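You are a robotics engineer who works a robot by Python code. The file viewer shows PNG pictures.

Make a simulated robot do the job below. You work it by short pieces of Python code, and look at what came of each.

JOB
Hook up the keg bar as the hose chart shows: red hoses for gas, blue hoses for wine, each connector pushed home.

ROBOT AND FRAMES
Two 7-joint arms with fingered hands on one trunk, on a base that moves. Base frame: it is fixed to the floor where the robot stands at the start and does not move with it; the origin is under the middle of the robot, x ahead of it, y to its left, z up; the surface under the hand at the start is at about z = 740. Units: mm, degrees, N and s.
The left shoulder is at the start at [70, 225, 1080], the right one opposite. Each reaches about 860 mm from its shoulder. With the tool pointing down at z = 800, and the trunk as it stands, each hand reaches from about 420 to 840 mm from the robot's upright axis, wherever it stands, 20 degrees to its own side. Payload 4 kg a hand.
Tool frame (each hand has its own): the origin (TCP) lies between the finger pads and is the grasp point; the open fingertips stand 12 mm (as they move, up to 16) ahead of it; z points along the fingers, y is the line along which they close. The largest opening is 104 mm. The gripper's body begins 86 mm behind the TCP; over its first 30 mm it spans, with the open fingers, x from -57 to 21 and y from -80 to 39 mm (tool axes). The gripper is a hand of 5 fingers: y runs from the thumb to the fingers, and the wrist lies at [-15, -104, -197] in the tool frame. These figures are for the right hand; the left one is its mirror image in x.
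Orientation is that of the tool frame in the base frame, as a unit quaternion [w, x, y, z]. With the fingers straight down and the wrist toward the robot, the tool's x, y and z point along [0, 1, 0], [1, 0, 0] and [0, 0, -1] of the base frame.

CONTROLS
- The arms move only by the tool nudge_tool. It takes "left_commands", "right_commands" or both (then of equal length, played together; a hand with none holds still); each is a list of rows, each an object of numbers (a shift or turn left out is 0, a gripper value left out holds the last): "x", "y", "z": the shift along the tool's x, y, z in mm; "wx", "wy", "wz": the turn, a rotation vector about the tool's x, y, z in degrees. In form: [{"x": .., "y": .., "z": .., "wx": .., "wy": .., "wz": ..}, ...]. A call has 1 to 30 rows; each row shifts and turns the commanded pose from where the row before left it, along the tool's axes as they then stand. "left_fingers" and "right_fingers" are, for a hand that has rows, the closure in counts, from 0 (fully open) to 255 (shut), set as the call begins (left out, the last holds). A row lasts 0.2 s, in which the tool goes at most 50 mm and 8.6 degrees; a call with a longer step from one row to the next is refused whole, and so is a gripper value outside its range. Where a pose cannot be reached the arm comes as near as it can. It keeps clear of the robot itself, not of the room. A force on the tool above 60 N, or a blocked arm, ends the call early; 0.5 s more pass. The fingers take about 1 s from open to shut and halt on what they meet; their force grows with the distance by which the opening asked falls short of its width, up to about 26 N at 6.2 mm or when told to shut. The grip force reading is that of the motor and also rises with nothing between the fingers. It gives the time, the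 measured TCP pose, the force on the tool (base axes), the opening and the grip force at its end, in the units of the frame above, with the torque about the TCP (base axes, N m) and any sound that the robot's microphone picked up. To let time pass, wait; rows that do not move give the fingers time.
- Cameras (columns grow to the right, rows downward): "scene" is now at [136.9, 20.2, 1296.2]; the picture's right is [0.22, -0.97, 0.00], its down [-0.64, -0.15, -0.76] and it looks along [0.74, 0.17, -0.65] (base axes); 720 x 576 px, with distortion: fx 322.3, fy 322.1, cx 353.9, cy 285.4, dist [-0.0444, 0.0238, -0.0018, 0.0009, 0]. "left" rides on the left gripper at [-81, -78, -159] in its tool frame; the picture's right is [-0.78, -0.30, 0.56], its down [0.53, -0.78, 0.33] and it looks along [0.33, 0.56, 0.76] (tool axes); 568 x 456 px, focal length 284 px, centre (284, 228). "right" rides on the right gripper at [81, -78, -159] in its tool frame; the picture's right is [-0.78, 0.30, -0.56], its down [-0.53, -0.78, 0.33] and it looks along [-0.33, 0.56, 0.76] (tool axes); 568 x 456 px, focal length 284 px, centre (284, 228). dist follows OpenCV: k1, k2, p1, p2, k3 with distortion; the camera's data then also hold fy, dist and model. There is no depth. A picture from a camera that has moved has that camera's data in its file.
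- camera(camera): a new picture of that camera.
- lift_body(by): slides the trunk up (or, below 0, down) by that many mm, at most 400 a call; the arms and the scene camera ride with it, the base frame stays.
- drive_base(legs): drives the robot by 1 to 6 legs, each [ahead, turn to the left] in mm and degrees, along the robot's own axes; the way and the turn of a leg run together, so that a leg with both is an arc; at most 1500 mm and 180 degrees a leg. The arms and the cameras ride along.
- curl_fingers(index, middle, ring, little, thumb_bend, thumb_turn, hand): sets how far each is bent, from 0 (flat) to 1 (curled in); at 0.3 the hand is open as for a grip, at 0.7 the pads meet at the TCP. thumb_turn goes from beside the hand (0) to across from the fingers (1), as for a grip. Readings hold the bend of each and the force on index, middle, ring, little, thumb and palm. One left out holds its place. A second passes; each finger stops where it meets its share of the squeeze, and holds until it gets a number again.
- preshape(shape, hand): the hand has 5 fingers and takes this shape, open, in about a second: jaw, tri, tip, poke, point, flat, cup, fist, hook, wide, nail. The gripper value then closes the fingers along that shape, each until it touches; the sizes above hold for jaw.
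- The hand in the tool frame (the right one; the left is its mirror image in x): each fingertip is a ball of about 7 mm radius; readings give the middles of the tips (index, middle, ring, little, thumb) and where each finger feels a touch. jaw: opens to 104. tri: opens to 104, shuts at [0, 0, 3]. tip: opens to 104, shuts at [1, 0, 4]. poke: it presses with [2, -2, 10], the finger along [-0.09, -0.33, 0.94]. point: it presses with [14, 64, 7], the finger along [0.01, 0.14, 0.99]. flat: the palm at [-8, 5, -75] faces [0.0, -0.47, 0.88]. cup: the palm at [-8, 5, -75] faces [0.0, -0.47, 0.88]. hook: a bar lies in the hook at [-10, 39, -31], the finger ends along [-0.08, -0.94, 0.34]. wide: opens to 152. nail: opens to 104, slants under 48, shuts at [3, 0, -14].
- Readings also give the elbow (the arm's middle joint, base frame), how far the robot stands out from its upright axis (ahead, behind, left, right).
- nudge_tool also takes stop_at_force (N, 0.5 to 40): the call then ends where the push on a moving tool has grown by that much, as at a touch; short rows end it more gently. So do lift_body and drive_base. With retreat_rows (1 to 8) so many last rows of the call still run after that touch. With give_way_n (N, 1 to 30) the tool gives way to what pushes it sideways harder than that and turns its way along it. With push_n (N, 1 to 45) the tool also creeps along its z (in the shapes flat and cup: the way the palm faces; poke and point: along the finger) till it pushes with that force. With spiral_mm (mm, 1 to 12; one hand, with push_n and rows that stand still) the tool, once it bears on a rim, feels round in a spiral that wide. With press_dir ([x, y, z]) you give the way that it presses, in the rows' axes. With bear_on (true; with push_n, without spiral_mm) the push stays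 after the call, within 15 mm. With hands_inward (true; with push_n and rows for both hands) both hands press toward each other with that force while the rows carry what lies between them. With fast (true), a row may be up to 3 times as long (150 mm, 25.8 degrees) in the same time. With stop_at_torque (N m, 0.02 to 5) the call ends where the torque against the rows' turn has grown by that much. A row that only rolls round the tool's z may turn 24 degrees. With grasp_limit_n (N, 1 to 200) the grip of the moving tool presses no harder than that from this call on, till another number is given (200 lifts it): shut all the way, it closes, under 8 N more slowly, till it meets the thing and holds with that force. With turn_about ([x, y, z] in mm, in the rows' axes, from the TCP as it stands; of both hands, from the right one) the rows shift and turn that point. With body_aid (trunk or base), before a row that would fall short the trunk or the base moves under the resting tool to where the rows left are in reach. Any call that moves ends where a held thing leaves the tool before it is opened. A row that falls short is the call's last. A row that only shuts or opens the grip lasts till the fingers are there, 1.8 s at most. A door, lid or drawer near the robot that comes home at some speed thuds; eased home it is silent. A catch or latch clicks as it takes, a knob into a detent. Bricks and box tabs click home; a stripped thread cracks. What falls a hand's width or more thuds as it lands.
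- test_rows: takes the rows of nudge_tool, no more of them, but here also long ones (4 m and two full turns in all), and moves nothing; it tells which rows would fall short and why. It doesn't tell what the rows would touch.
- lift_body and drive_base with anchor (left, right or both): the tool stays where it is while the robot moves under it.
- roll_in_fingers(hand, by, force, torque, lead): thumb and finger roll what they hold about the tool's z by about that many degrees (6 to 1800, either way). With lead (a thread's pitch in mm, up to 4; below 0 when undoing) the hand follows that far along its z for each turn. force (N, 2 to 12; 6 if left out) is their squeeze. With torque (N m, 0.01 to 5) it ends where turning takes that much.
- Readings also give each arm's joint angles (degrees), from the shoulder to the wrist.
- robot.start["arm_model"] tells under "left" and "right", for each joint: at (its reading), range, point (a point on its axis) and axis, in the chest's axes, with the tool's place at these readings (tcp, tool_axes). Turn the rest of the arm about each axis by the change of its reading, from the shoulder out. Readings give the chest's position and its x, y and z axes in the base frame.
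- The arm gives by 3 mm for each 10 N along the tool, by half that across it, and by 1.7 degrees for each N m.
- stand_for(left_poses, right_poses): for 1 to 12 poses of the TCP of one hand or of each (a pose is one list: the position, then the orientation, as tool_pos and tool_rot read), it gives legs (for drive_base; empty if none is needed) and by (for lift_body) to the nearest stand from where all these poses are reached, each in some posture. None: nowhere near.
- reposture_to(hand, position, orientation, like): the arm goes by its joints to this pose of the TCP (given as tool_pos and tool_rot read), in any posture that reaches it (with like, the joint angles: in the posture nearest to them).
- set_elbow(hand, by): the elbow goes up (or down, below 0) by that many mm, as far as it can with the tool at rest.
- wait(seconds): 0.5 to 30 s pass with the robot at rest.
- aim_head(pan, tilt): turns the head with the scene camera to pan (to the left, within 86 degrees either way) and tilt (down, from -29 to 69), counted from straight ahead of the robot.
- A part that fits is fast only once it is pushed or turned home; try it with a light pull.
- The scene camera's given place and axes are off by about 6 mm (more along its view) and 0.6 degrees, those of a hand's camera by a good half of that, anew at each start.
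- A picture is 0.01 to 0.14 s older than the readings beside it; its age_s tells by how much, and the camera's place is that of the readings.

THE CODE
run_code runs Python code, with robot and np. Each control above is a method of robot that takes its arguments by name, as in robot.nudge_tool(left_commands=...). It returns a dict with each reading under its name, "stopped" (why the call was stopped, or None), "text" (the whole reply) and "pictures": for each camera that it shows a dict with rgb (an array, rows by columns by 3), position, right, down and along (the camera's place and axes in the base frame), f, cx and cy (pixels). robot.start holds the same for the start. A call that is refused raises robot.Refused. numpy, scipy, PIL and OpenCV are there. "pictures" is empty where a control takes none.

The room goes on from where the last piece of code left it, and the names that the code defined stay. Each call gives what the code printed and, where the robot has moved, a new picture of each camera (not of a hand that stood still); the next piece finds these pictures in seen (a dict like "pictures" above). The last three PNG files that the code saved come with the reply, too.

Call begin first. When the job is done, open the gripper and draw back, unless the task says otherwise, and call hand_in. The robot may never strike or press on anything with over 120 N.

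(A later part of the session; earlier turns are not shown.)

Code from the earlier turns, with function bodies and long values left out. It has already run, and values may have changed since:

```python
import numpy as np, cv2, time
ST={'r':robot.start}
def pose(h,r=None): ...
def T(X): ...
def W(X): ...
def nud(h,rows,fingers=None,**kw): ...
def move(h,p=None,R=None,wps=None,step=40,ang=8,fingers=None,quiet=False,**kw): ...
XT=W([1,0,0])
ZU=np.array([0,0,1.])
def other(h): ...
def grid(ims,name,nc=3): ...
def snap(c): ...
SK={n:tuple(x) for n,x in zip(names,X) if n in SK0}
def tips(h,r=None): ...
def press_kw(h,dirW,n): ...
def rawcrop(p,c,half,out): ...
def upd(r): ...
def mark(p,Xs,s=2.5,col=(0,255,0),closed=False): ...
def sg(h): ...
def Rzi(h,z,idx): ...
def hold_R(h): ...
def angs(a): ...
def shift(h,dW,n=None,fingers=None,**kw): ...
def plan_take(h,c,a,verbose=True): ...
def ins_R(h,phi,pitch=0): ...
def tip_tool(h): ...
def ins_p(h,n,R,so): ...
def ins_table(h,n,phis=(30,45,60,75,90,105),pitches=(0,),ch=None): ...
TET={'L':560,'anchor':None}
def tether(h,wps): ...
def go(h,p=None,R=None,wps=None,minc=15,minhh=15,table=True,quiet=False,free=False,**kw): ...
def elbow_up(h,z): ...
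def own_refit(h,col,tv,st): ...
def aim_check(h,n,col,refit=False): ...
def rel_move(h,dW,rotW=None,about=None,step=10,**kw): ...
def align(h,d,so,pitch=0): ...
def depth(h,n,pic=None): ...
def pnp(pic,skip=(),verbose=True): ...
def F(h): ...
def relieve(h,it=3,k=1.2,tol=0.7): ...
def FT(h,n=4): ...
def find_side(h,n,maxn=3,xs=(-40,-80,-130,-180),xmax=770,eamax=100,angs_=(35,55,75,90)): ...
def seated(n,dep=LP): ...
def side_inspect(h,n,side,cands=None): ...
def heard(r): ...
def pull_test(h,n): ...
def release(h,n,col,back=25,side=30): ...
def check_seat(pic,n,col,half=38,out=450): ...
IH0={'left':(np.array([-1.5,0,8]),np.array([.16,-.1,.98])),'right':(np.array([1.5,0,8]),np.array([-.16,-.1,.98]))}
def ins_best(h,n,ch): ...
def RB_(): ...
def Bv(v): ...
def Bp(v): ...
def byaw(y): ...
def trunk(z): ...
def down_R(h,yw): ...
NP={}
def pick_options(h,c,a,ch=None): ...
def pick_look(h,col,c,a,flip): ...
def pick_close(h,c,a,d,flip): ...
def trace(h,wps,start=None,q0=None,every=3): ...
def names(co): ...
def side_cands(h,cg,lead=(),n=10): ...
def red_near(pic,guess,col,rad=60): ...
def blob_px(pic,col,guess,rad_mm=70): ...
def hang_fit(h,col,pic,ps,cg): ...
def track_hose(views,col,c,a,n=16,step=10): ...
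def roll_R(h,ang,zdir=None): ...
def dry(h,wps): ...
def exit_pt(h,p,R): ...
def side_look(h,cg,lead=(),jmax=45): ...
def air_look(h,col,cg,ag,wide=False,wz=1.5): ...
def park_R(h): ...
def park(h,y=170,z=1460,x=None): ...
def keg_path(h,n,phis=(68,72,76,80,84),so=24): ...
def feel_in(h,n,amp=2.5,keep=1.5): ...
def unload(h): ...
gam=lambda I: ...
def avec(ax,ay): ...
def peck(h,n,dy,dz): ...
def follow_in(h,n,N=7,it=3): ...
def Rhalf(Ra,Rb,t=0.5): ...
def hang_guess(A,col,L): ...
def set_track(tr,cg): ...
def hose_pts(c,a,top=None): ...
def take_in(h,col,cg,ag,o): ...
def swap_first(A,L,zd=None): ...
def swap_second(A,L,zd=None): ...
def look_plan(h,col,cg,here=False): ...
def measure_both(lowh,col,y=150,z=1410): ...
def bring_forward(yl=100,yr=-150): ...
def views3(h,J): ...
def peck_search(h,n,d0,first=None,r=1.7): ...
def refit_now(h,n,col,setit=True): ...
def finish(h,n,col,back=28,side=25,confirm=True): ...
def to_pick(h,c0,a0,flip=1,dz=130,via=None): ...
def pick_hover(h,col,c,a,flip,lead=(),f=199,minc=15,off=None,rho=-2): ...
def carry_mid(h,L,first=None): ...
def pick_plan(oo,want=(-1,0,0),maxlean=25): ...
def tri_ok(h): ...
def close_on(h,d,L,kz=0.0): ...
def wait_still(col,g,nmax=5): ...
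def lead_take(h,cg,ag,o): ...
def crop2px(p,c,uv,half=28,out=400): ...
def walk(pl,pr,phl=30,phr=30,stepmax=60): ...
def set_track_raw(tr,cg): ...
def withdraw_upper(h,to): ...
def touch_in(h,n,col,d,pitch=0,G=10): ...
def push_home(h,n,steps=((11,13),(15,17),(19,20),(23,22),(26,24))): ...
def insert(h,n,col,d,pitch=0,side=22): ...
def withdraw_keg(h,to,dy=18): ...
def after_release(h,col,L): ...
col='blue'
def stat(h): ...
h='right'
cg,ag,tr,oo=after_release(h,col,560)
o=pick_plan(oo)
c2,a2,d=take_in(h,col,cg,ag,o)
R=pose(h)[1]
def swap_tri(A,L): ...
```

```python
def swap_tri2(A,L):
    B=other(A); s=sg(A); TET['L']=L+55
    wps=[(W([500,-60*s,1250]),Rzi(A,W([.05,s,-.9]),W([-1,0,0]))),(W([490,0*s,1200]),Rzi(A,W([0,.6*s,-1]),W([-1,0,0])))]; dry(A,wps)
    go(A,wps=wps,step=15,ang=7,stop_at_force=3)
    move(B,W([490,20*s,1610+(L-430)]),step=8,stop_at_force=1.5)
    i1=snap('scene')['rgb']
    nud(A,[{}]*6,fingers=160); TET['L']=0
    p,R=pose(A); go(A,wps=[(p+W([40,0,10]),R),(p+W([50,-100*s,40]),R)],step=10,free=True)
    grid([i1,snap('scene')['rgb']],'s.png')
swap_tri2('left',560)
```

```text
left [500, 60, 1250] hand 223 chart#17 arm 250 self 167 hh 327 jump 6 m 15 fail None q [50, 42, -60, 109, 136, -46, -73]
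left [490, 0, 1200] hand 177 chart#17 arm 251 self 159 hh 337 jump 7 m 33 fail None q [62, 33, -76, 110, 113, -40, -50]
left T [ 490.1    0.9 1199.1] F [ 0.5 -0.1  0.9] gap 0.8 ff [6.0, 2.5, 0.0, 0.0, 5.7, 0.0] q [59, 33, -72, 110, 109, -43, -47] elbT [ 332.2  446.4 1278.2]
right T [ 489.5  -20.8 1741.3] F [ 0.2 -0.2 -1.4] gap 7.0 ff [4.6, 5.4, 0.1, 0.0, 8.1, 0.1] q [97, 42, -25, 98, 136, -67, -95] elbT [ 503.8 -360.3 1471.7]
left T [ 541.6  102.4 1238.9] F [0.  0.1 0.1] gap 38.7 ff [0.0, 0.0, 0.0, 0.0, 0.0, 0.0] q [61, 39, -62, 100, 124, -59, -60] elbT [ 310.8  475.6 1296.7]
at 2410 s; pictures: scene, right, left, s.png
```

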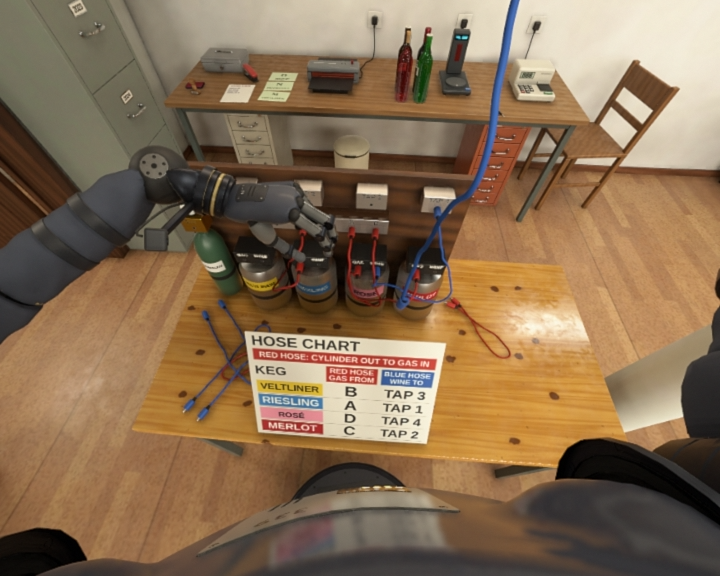

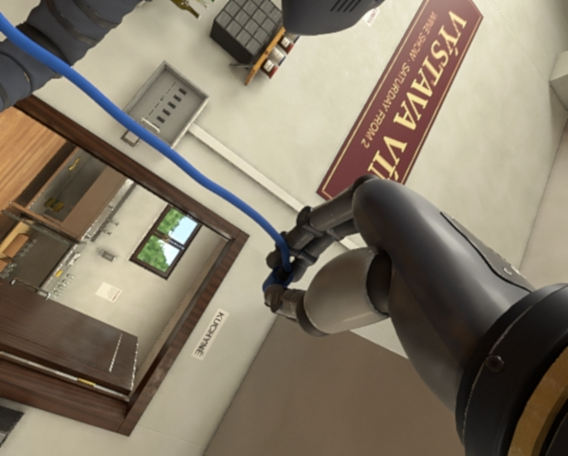

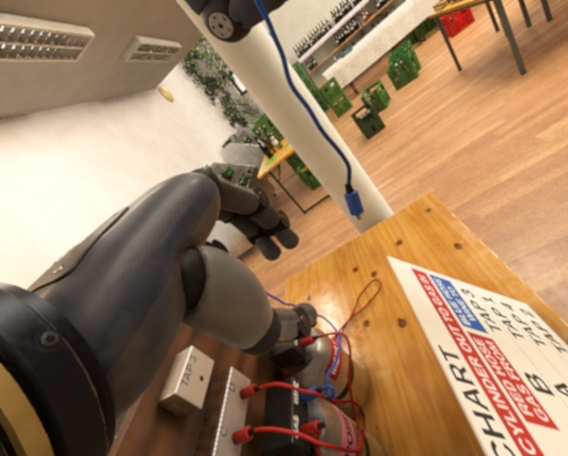

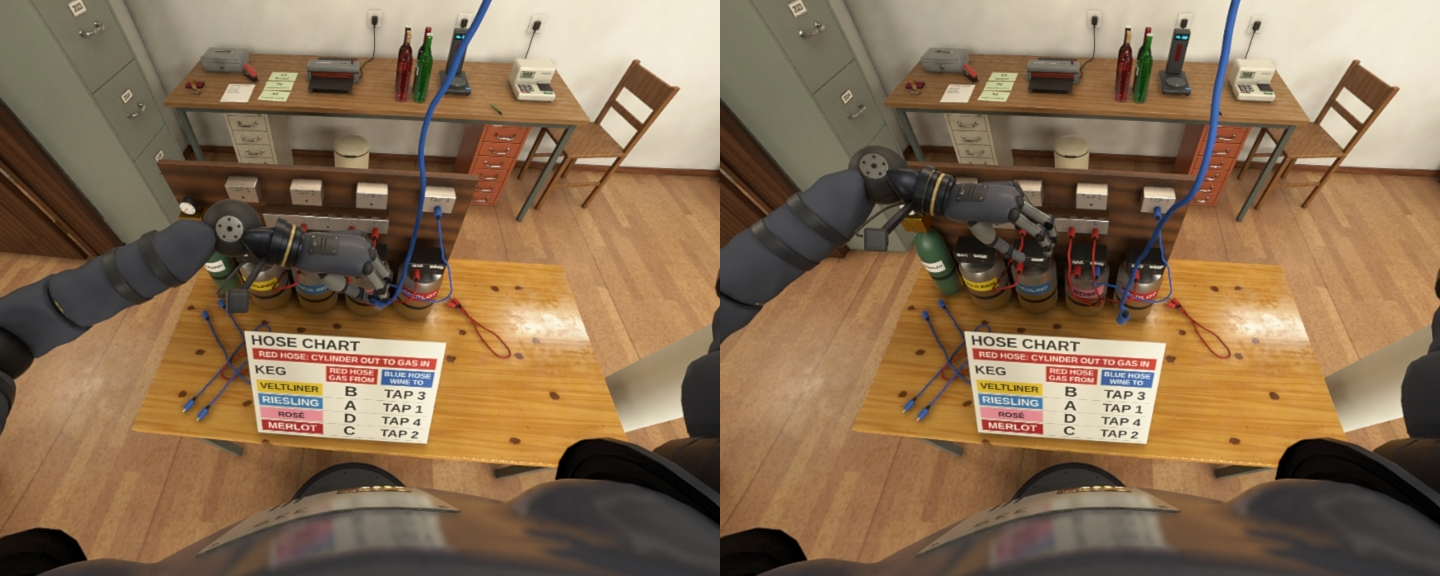

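```python
go('right',W([472,-20,1740]),hold_R('right'),step=3,free=True,quiet=True)
h='left'; GC=np.array([0,0,8.5])
cg,ag,tr,oo=after_release(h,col,560)
print(T(cg),T(ag), tips('right')[[0,1,4]])
```

```text
swing px 0.1
left T [ 541.6  102.1 1238.9] F [ 0.1 -0.   0.7] gap 37.1 ff [0.0, 0.0, 0.0, 0.0, 0.0, 0.0] q [61, 39, -62, 100, 124, -59, -60] elbT [ 311.4  477.9 1298.9]
hand px [398.1 173.8] scene [] guess px [401.3 332.7]
[ 439.1  -49.9 1183.3] [ 0.2  0.1 -1. ] {'n': [28, 37], 'rms': 0.12, 'sd': [0.1, 0.1, 0.2, 0.7, 0.6]}
[[-4, -1, 22], [-13, 3, 39]]
take lean 30 idx [-1.0, 0.2, -0.2] hose clear 5 vis 25 [89, 5, -96, 92, 121, -64, -26]
take lean 30 idx [-1.0, -0.1, -0.2] hose clear 4 vis 23 [97, 10, -105, 101, 123, -45, -15]
take lean 30 idx [-0.9, -0.3, -0.2] hose clear 4 vis 21 [110, 10, -118, 110, 126, -23, -3]
[ 439.1  -49.9 1183.3] [ 0.2  0.1 -1. ] [[ 10.   11.5   4.1]
 [ -7.3  10.6   3.9]
 [  0.4 -12.1   3.3]]
at 2429 s; pictures: scene, right, a.png
```

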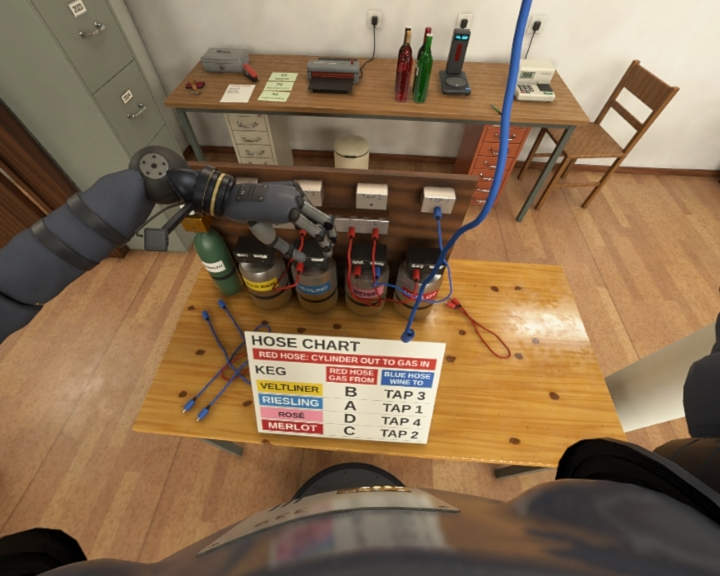

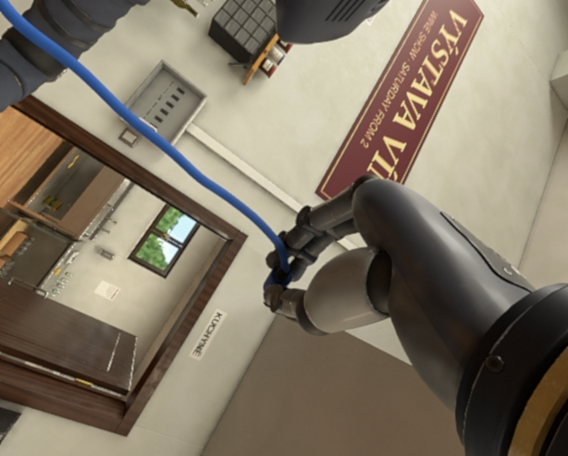

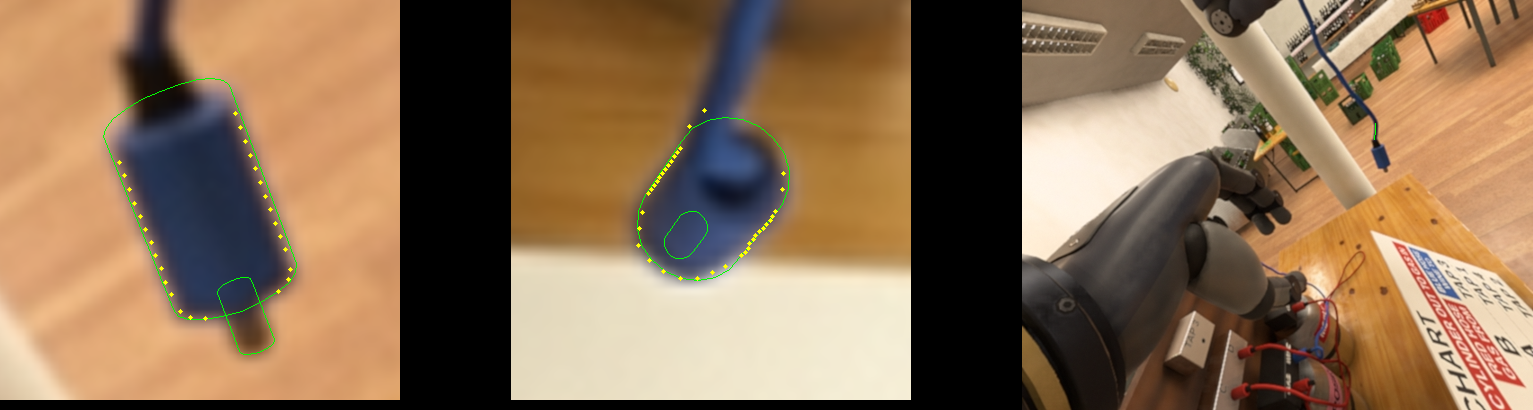

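```python
go('right',W([488,20,1740]),hold_R('right'),step=3,free=True,quiet=True)
upd(robot.wait(seconds=5)); g=cg+W([16,40,0]); wait_still(col,g)
cg,ag,tr,oo=look_plan(h,col,g,here=True)
```

```text
swing px nan
swing px nan
swing px nan
swing px nan
swing px nan
left T [ 541.6  102.1 1238.9] F [ 0.   0.1 -0.6] gap 37.1 ff [0.0, 0.0, 0.0, 0.1, 0.0, 0.0] q [61, 39, -62, 100, 124, -59, -60] elbT [ 311.4  477.9 1298.9]
hand px [395.1 195.4] scene [] guess px [380.9 323.2]
[ 454.7  -10.5 1185.7] [ 0.2  0.  -1. ] {'n': [28, 37], 'rms': 0.19, 'sd': [0.1, 0.1, 0.2, 0.7, 0.5]}
[[-4, -1, 22], [-14, 2, 39]]
take lean 30 idx [-0.9, 0.4, -0.1] hose clear 5 vis 22 [84, 4, -90, 85, 121, -81, -41]
take lean 30 idx [-1.0, 0.2, -0.2] hose clear 5 vis 24 [86, 11, -92, 93, 120, -68, -31]
take lean 30 idx [-1.0, -0.1, -0.2] hose clear 4 vis 25 [93, 17, -101, 102, 123, -50, -21]
at 2469 s; pictures: scene, right, a.png
```

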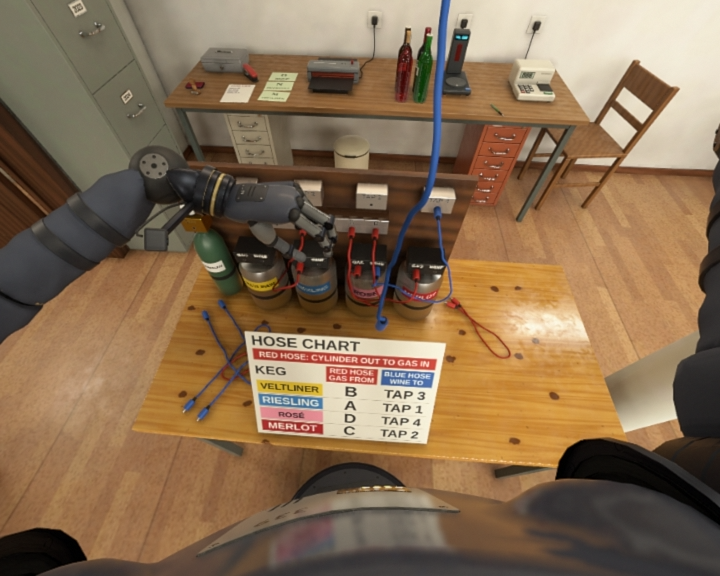

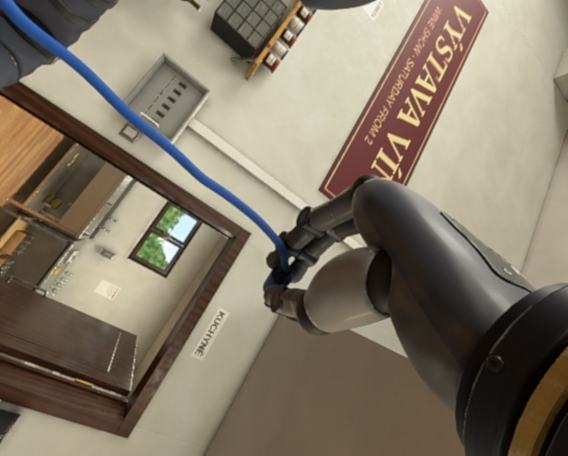

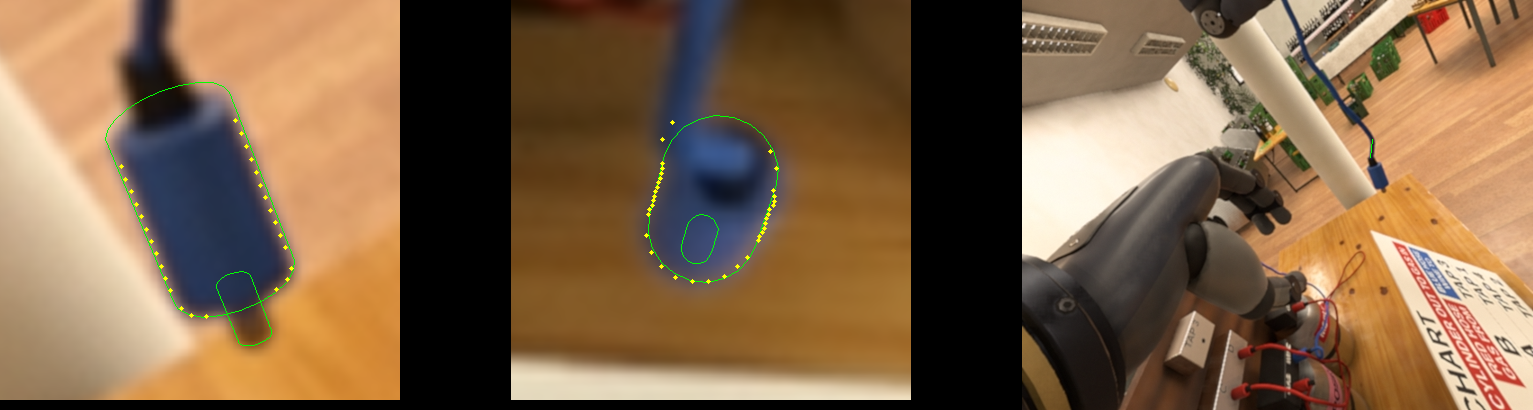

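```python
def track_more(views,col,tr,n=14):
    t2=track_hose(views,col,tr[-1]-ZU*22,-ZU,n=n); return np.vstack([tr,t2[1:]])
pic=snap(h); ps=snap('scene'); tr=track_more([pic,ps],col,tr); print(np.round(T(tr-cg)).astype(int).tolist())
set_track_raw(tr,cg); oo=plan_take(h,cg,ag); grid([mark(pic,[tr],1.2),mark(ps,[tr],0.95)],'a.png')
```

```text
[[-4, -1, 22], [-9, 1, 30], [-14, 2, 39], [-14, 6, 48], [-13, 6, 58], [-12, 6, 68], [-10, 5, 77], [-9, 4, 87], [-9, 3, 97], [-8, 2, 107], [-8, 2, 117], [-6, 1, 127], [-6, 1, 137], [-8, 1, 147], [-11, -1, 156], [-13, -2, 166], [-14, -3, 176]]
take lean 20 idx [-0.8, 0.6, -0.1] hose clear 1 vis 21 [85, 2, -89, 88, 116, -84, -53]
take lean 25 idx [-0.9, 0.4, -0.1] hose clear 5 vis 22 [86, 6, -90, 90, 118, -77, -42]
take lean 20 idx [-0.6, 0.8, -0.1] hose clear 3 vis 20 [88, -4, -92, 82, 120, -91, -65]
at 2469 s; pictures: a.png
```

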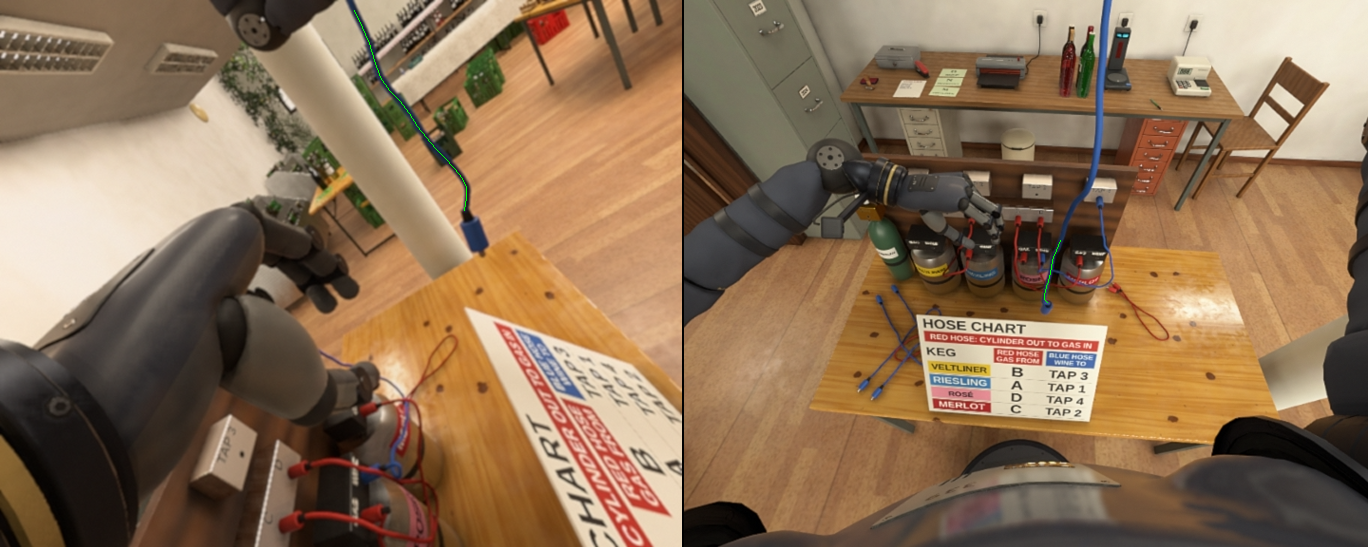

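```python
o=oo[0]; lead_take(h,cg,ag,o); c2,a2,d=take_in(h,col,cg,ag,o)
```

```text
lead clear 75
approach clear 21
conn [ 453.8  -10.4 1186.3] in tool [-15.2  -0.8  10.5] ax 18.5 ay -1.4 {'n': [15, 36], 'rms': 0.17, 'sd': [0.1, 0.1, 0.4, 0.6, 0.8]} gap 37.1
[-12.7  11.2   2.1]
conn [ 454.5  -10.5 1187.2] in tool [-0.3 -2.1  8.5] ax 14.5 ay 1.5 {'n': [16, 36], 'rms': 0.16, 'sd': [0.1, 0.1, 0.5, 0.7, 0.6]} gap 37.1
[0.2 2.7 0.6] z side view 1185.7
at 2478 s; pictures: scene, left, a.png
```

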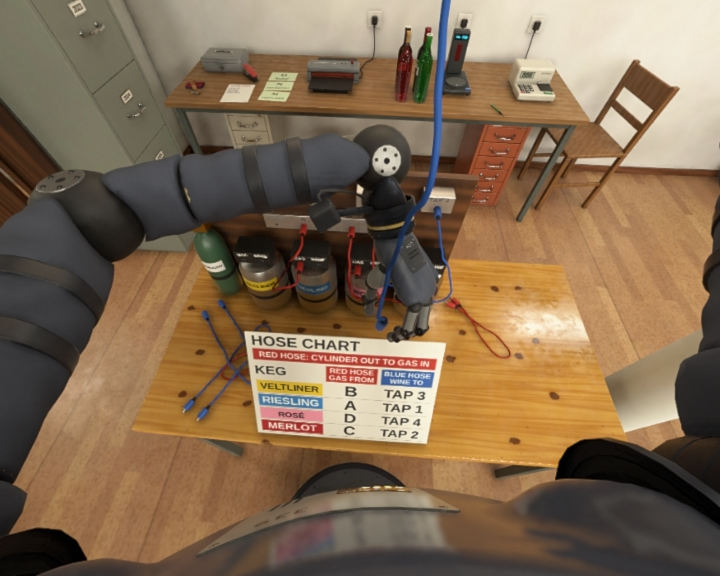

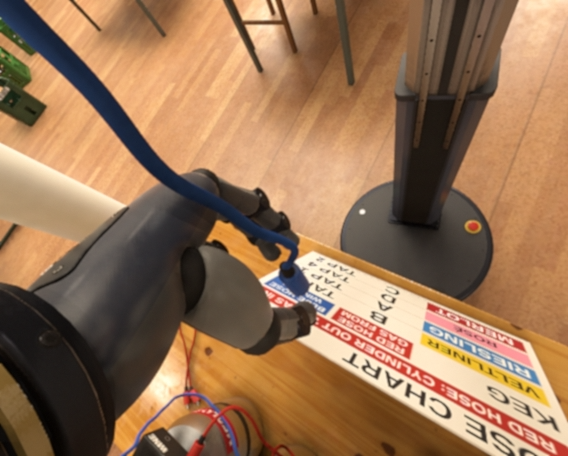

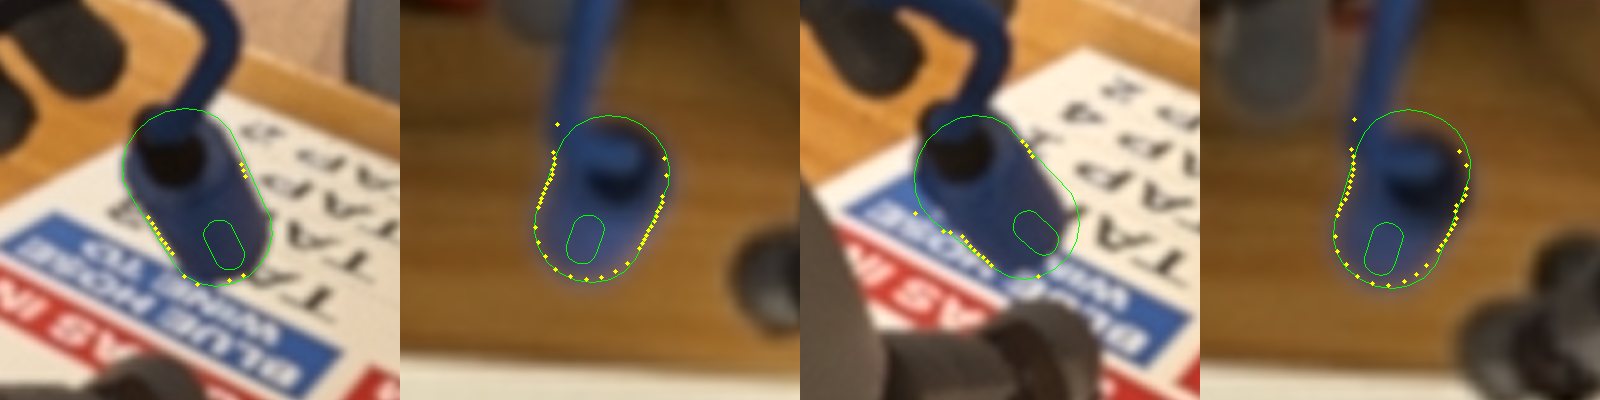

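```python
R=pose(h)[1]; ok=close_on(h,d*0.7+R[:,2]*1.2,560,kz=1.0)
if ok: measure_both('left',col)
```

```text
closed gap 7.1 [3.1, 5.6, 0.1, 0.1, 4.6, 0.0] [[-8.4, 7.5, 3.7], [8.9, 12.0, 3.6], [1.2, -12.0, 3.2]]
tri ok False
at 2488 s; pictures: scene, left, a.png
```

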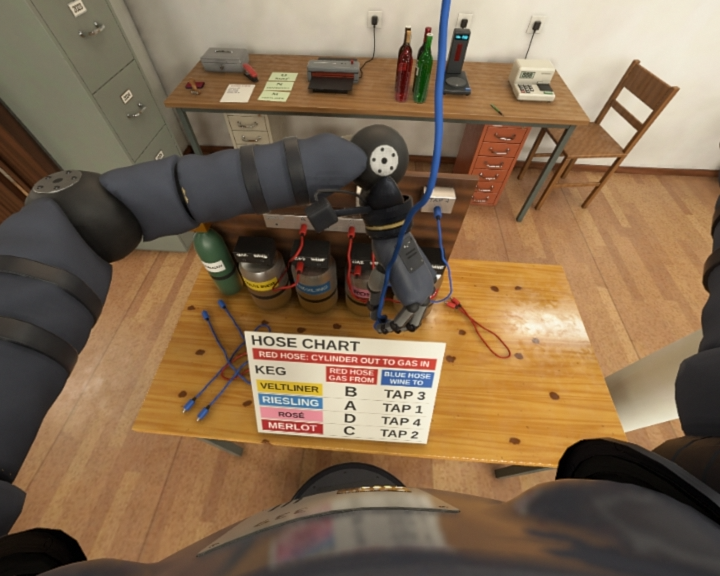

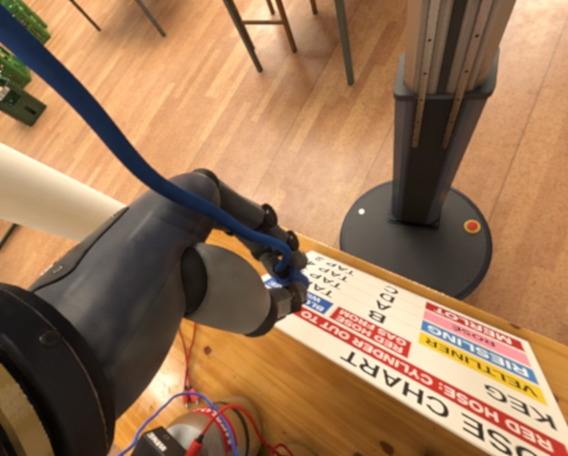

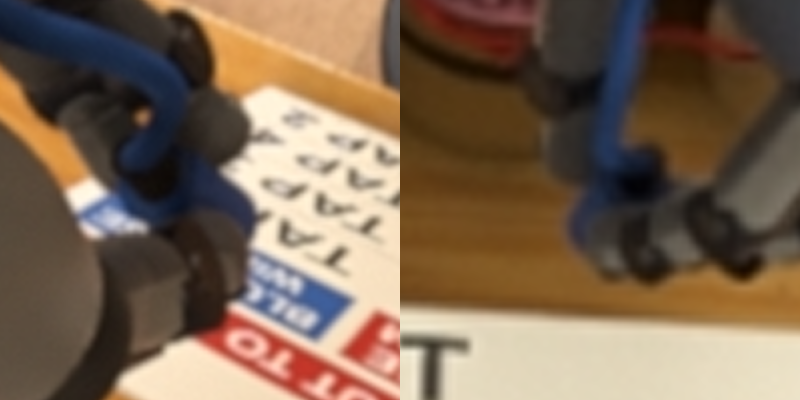

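```python
def tips_avg(h,k=4):
    Ts=[]
    for i in range(k): nud(h,[{}]); Ts.append(tips(h)[[0,1,4]])
    t=np.mean(Ts,0); print('tips avg',np.round(t,1).tolist()); return t
t=tips_avg(h)
if abs(t[0][1]-t[1][1])>3:
    nud(h,[{}]*5,fingers=185); upd(robot.wait(seconds=2)); R=pose(h)[1]
    ok=close_on(h,R[:,0]*1.8,560,kz=1); tips_avg(h)
```

```text
tips avg [[-8.5, 8.1, 4.4], [8.9, 12.0, 3.6], [1.2, -12.0, 3.2]]
closed gap 7.4 [2.6, 3.2, 0.0, 0.0, 5.2, 0.0] [[-8.5, 10.9, 3.6], [8.5, 12.3, 4.8], [0.8, -12.1, 2.9]]
tri ok True
tips avg [[-9.0, 11.4, 2.8], [8.5, 12.3, 4.8], [-0.1, -11.1, 2.5]]
at 2506 s; pictures: scene, a.png
```

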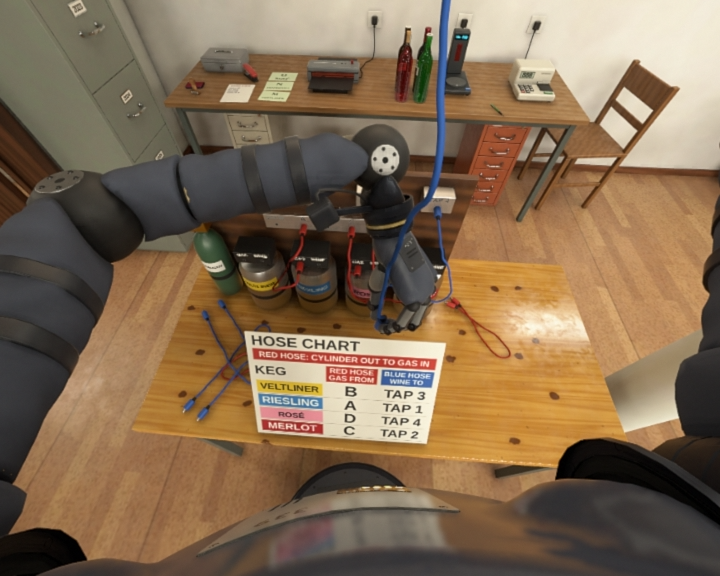

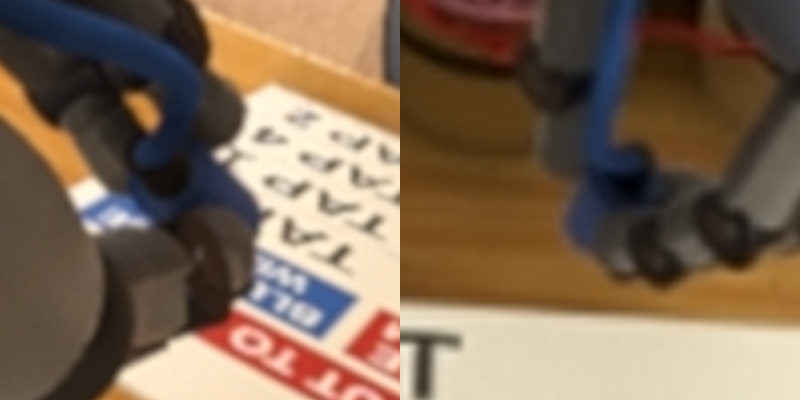

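```python
print(IH0)
measure_both('left',col)
```

```text
{'left': (array([-1.5,  0. ,  8. ]), array([ 0.2, -0.1,  1. ])), 'right': (array([1.5, 0. , 8. ]), array([-0.2, -0.1,  1. ]))}
SHORT by 7.2 mm 0.6 deg
left t 2525.0 [ 1.7  0.9 11.9] ax 8.8 ay -4.9 {'n': [20, 16], 'rms': 0.1, 'sd': [0.1, 0.1, 0.1, 0.8, 0.8]} gap 6.5 [4.0, 4.6, 0.0, 0.0, 7.4, 0.0] [[-8.8, 10.5, 3.2], [9.1, 12.0, 3.8], [0.0, -10.4, 3.5]]
SHORT by 6.5 mm 0.6 deg
right t 2541.3 [ 1.7 -0.8  9.9] ax -8.6 ay -5.8 {'n': [19, 15, 6], 'rms': 0.18, 'sd': [0.1, 0.1, 0.1, 0.7, 0.5]} gap 4.5 [3.9, 3.3, 0.0, 0.1, 6.0, 0.1] [[9.1, 11.2, 4.0], [-9.1, 9.0, 3.3], [1.1, -12.8, 4.5]]
at 2541 s; pictures: scene, right, left, a.png
```

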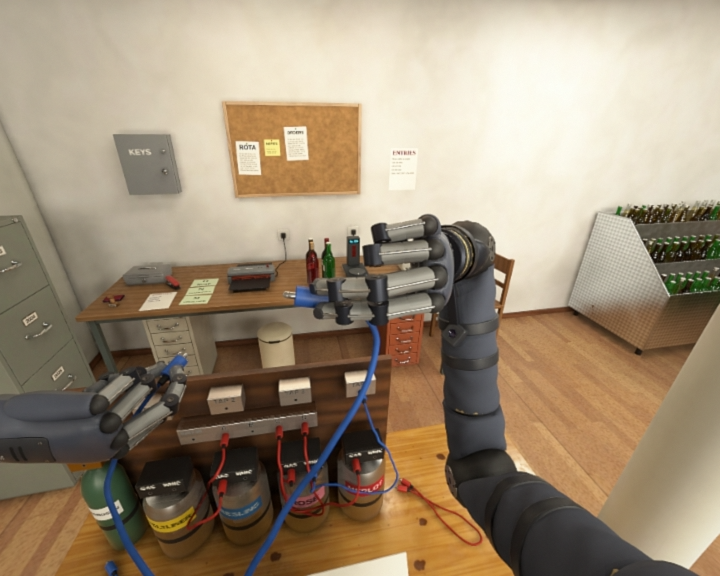

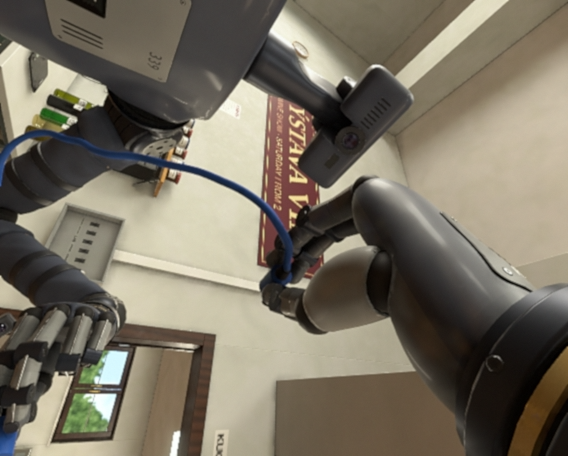

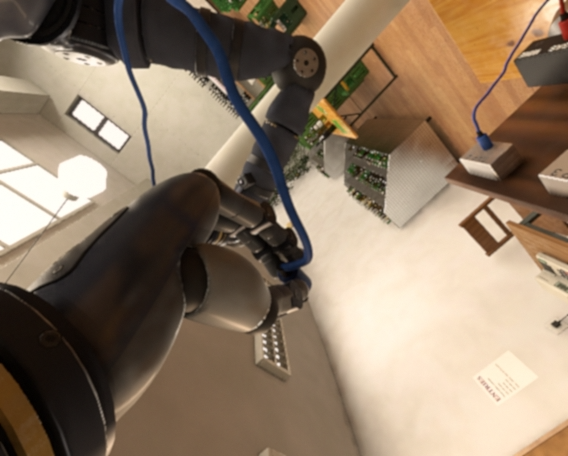

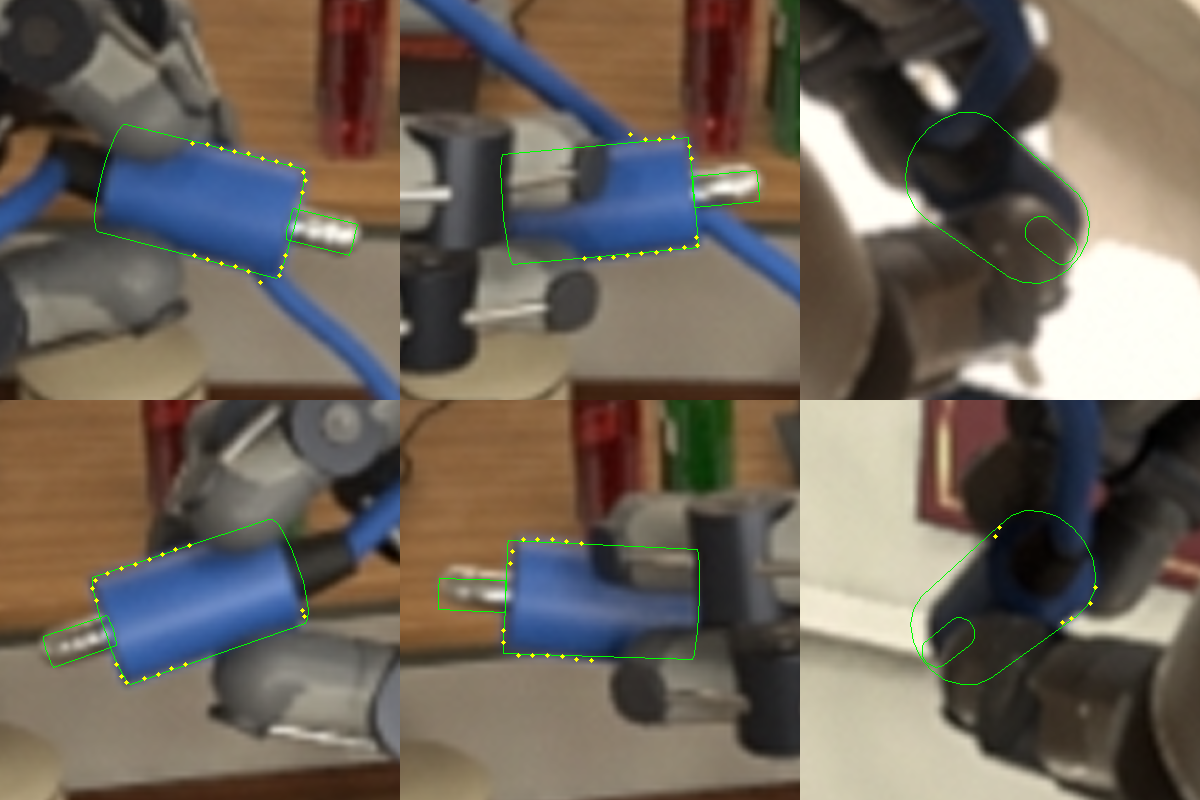

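```python
def spread(h): t=tips(h); return abs(t[0][0]-t[1][0])
def snapped(*rs): return any('snap' in l for r in rs for l in heard(r))
def push2(h,n,G=18,N=20,pre=6):
    r0=nud(h,[{}]*3,fingers=255,grasp_limit_n=(G+10)/2); relieve(h,1)
    r0=nud(h,[{}]*4,fingers=255,grasp_limit_n=G); relieve(h,3,tol=0.5)
    r1=nud(h,[{}]*4,**press_kw(h,XT,pre)); relieve(h,2,tol=0.5); depth(h,n); print('spread %.1f'%spread(h))
    if snapped(r0,r1): return True
    for N_ in (N-6,N):
        f=F(h); r=shift(h,XT*(N_+f[0])/1.9,n=2); r2=nud(h,[{}]*2); ok=snapped(r,r2); dd=depth(h,n); f=T(r2[h+'_force']); print('  spread %.1f'%spread(h),tips(h)[[0,1,4]].tolist())
        if ok: return True
        if spread(h)>21 or np.hypot(f[1],f[2])>4.5: break
        if np.hypot(f[1],f[2])>0.8:
            r=shift(h,W([0,*np.clip(f[1:]*0.7,-2,2)]),n=1); r2=nud(h,[{}]*2)
            if snapped(r,r2): depth(h,n); return True
    f=F(h); r=shift(h,XT*(f[0]+5)/1.9,n=2); nud(h,[{}]*2,fingers=255,grasp_limit_n=12); depth(h,n); return False
park('right',130,1450)
bring_forward(); walk([655,250,1190],[690,17,1200],stepmax=85)
h='right';n='T3';col='blue'
R=ins_R(h,32); elbow_up(h,1190); go(h,wps=[(ins_p(h,n,R,60)+ZU*40,R),(ins_p(h,n,R,26),R)],minc=10,step=15)
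d,J=aim_check(h,n,col); views3(h,J)
```

```text
left T [ 660.5   99.7 1378.3] F [ 1.1 -0.3 -0.3] gap 6.4 ff [4.2, 4.7, 0.0, 0.0, 7.3, 0.1] q [72, 29, -58, 118, 49, -64, -74] elbT [ 368.8  435.8 1332.8]
right T [ 672.3 -150.7 1380.1] F [0.5 0.1 0.5] gap 4.5 ff [4.4, 3.6, 0.1, 0.0, 5.4, 0.0] q [37, 67, -15, 135, 61, -64, -77] elbT [ 376.2 -475.6 1324.3]
left T [ 660.6   99.8 1290.7] F [0.7 0.6 0.4] gap 6.4 ff [4.2, 4.9, 0.0, 0.0, 7.3, 0.0] q [72, 29, -58, 118, 49, -63, -74] elbT [ 368.   435.8 1246. ]
right T [ 672.  -150.2 1291.9] F [-0.1  0.1  0.4] gap 4.9 ff [3.9, 3.7, 0.0, 0.0, 5.3, 0.1] q [37, 67, -15, 135, 61, -64, -77] elbT [ 374.2 -477.5 1234.9]
right T [ 689.4   16.9 1199.6] F [-0.4  0.3 -0.8] gap 2.5 ff [5.6, 4.6, 0.1, 0.1, 5.2, 0.0] q [53, 40, -54, 127, 24, -69, -59] elbT [ 467.6 -353.1 1182.6]
right T [ 740.4   17.6 1117.4] F [-0.4  1.1 -0.5] gap 2.5 ff [5.5, 4.5, 0.0, 0.1, 5.2, 0.0] q [48, 39, -58, 113, 19, -55, -63] elbT [ 458.6 -353.1 1161. ]
own refit dc [0.7 1.2 0. ] ax -8.4 ay -2.2 (was ax -8.6 ay -5.8) {'n': [20], 'rms': 0.18, 'sd': [0.2, 0.3, 0.4, 1.2, 0.6]}
hole score 0.99 seen offset (right,up) -0.9 0.6 | tip->hole T [25.4  1.3  1.6] | axis yaw 0.4 pitch up -0.3
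at 2566 s; pictures: scene, right, left, a.png
```

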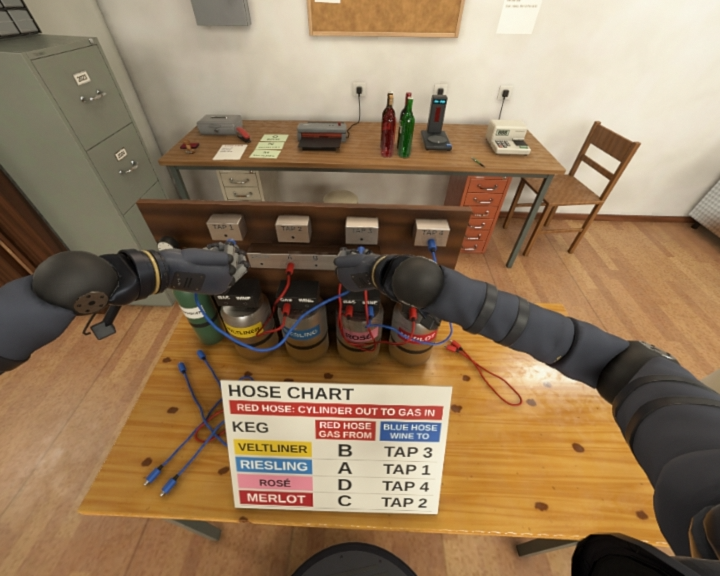

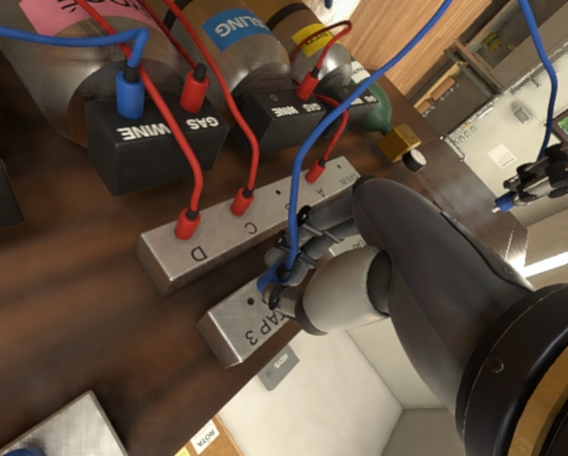

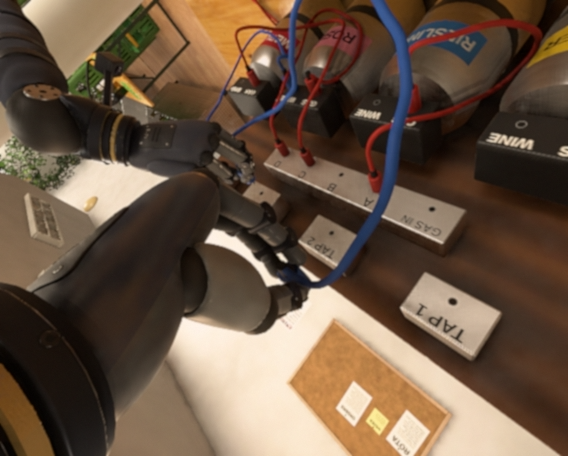

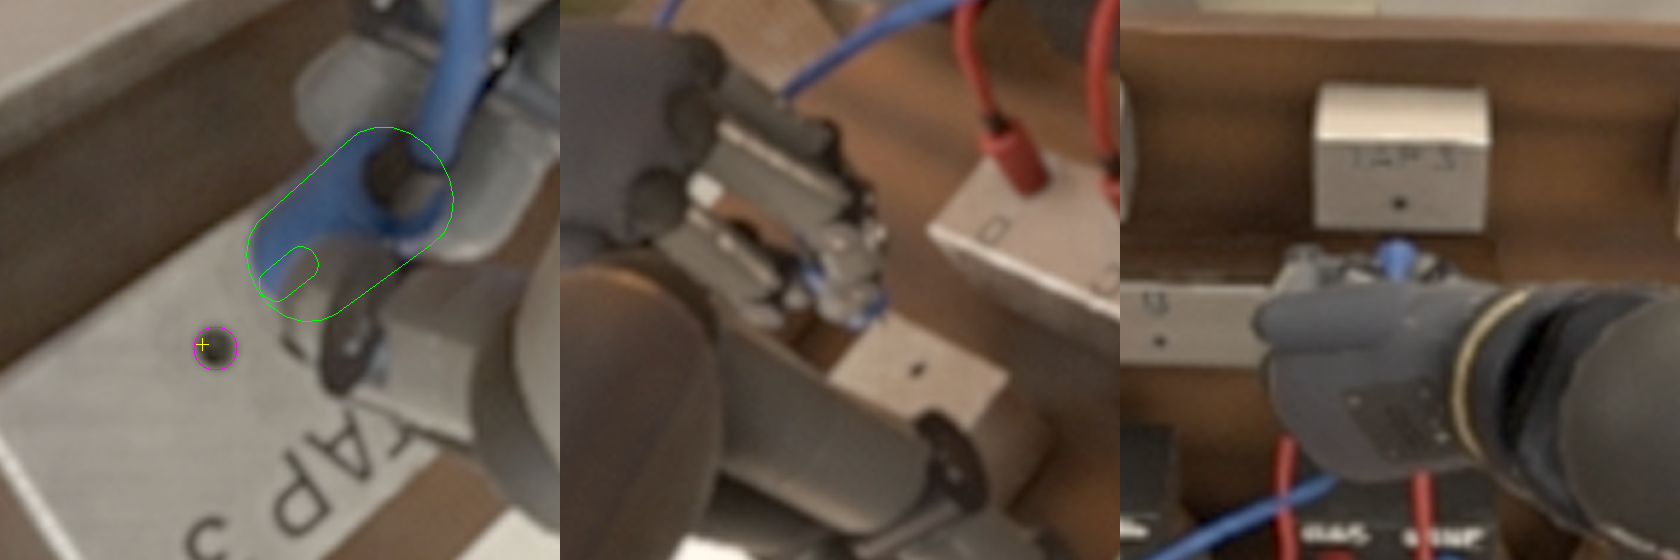

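```python
nud(h,[{}]*4,fingers=255,grasp_limit_n=11); tips_avg(h,2)
d,_=aim_check(h,n,col,refit=True)
dd,J=touch_in(h,n,col,d,0,G=11)
if dd[0]>1.0 or np.hypot(*T(ST['r'][h+'_force'])[1:])>1.2: dd=follow_in(h,n,N=7)
grid([J,refit_now(h,n,col,False)],'a.png')
```

```text
tips avg [[10.3, 12.9, 4.6], [-8.5, 7.8, 4.6], [1.0, -11.3, 3.0]]
own refit dc [0.8 0.9 0.1] ax -8.1 ay -1.2 (was ax -8.6 ay -5.8) {'n': [22], 'rms': 0.18, 'sd': [0.2, 0.2, 0.4, 1.1, 0.6]}
hole score 0.99 seen offset (right,up) -0.9 0.6 | tip->hole T [25.6 -0.4  3.9] | axis yaw 3.9 pitch up -3.1
own refit dc [-0.2 -0.7  0.2] ax -9.5 ay -1.6 (was ax -8.1 ay -1.2) {'n': [22], 'rms': 0.11, 'sd': [0.2, 0.2, 0.4, 0.7, 0.6]}
hole score 0.92 seen offset (right,up) -0.1 0.4 | tip->hole T [11.8 -0.6 -0.1] | axis yaw -0.4 pitch up -0.0
STOPPED: stopped in row 7 (right hand): the force on the tool changed by as much as was asked; the commanded pose now l
T3 tip rel hole [1.1 2.  1.8] F [-5.  -1.4 -1. ] gap 2.9 [9.1, 4.1, 0.0, 0.0, 11.1, 0.0]
T3 tip rel hole [2.2 1.2 1.4] F [-7.1 -0.3 -0.8] gap 2.9 [9.2, 4.1, 0.0, 0.0, 11.3, 0.1]
T3 tip rel hole [2.3 1.1 1.3] F [-6.2 -0.2 -0.6] gap 3.8 [10.9, 4.7, 0.0, 0.0, 12.1, 0.1]
T3 tip rel hole [2.1 1.4 1. ] F [-6.6  0.   0.9] gap 3.5 [12.2, 9.7, 0.0, 0.0, 12.0, 0.0]
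refit [ 2.3 -0.   9.9] ax -5.8 ay -0.7 {'n': [19], 'rms': 0.04, 'sd': [0.3, 0.3, 0.6, 1.0, 0.8]} | axis yaw,pitch [-0.3 -2.1] tip [2.9 2.2 0.6]
at 2581 s; pictures: scene, right, a.png
```

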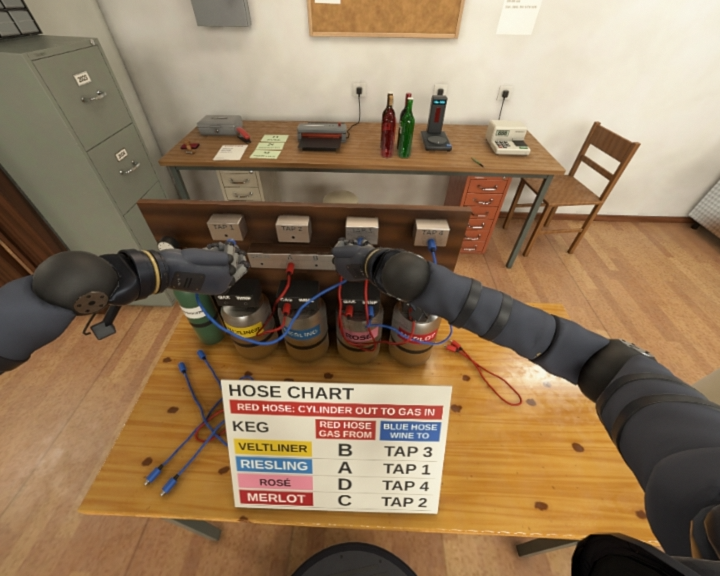

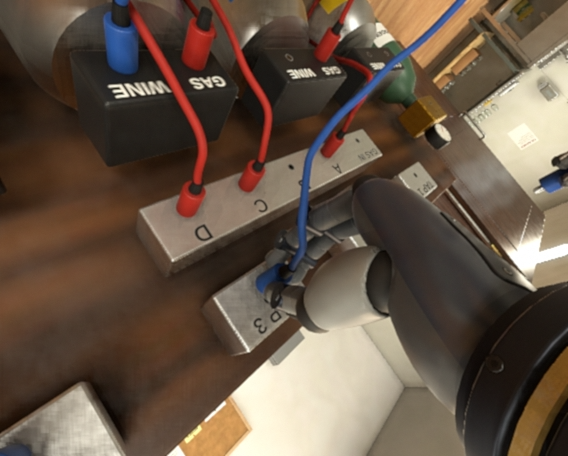

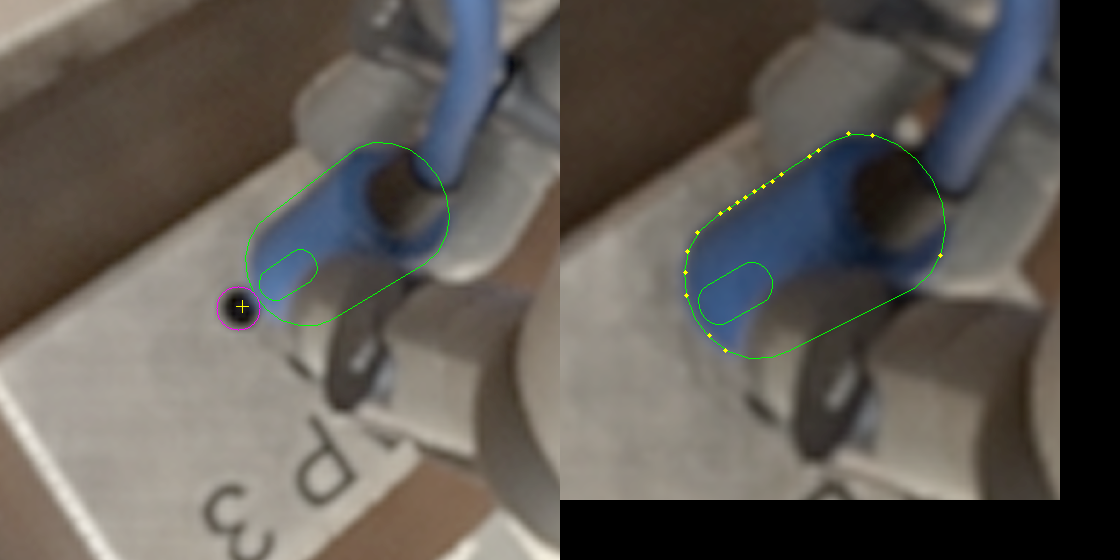

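```python
feel_in(h,n,amp=2.0); relieve(h,2)
dd=follow_in(h,n,N=7)
r=nud(h,[{}]*3); print(T(r[h+'_torque']), tips(h)[[0,1,4]].tolist())
grid([refit_now(h,n,col,False),gam(rawcrop(snap('left'),W(SK[n]),40,560))],'a.png')
```

```text
base [-2.4  1.   0.9]
[-2.1 -0.9  1.5] [-1.9  2.3  1.1]
[-1.6  0.3 -1. ] [-2.   0.7  2.1]
T3 tip rel hole [2.8 1.  0.5] F [-7.4  0.2 -0.4] gap 3.8 [10.5, 6.5, 0.0, 0.0, 11.7, 0.1]
T3 tip rel hole [2.9 0.9 0.5] F [-7.   0.2 -0.8] gap 3.8 [10.2, 6.5, 0.1, 0.0, 11.7, 0.0]
T3 tip rel hole [3.3 0.6 0.5] F [-6.3 -0.4 -0.6] gap 3.8 [10.6, 6.3, 0.0, 0.1, 11.7, 0.1]
[-0.   0.1 -0.1] [[9.8, 11.8, 4.9], [-9.2, 8.1, 3.8], [1.0, -11.0, 2.8]]
refit [2.2 0.1 9.7] ax -6.9 ay -1.1 {'n': [19], 'rms': 0.07, 'sd': [0.3, 0.3, 0.6, 1.0, 0.8]} | axis yaw,pitch [-0.3 -1.1] tip [3.4 1.5 0.7]
at 2601 s; pictures: scene, a.png
```

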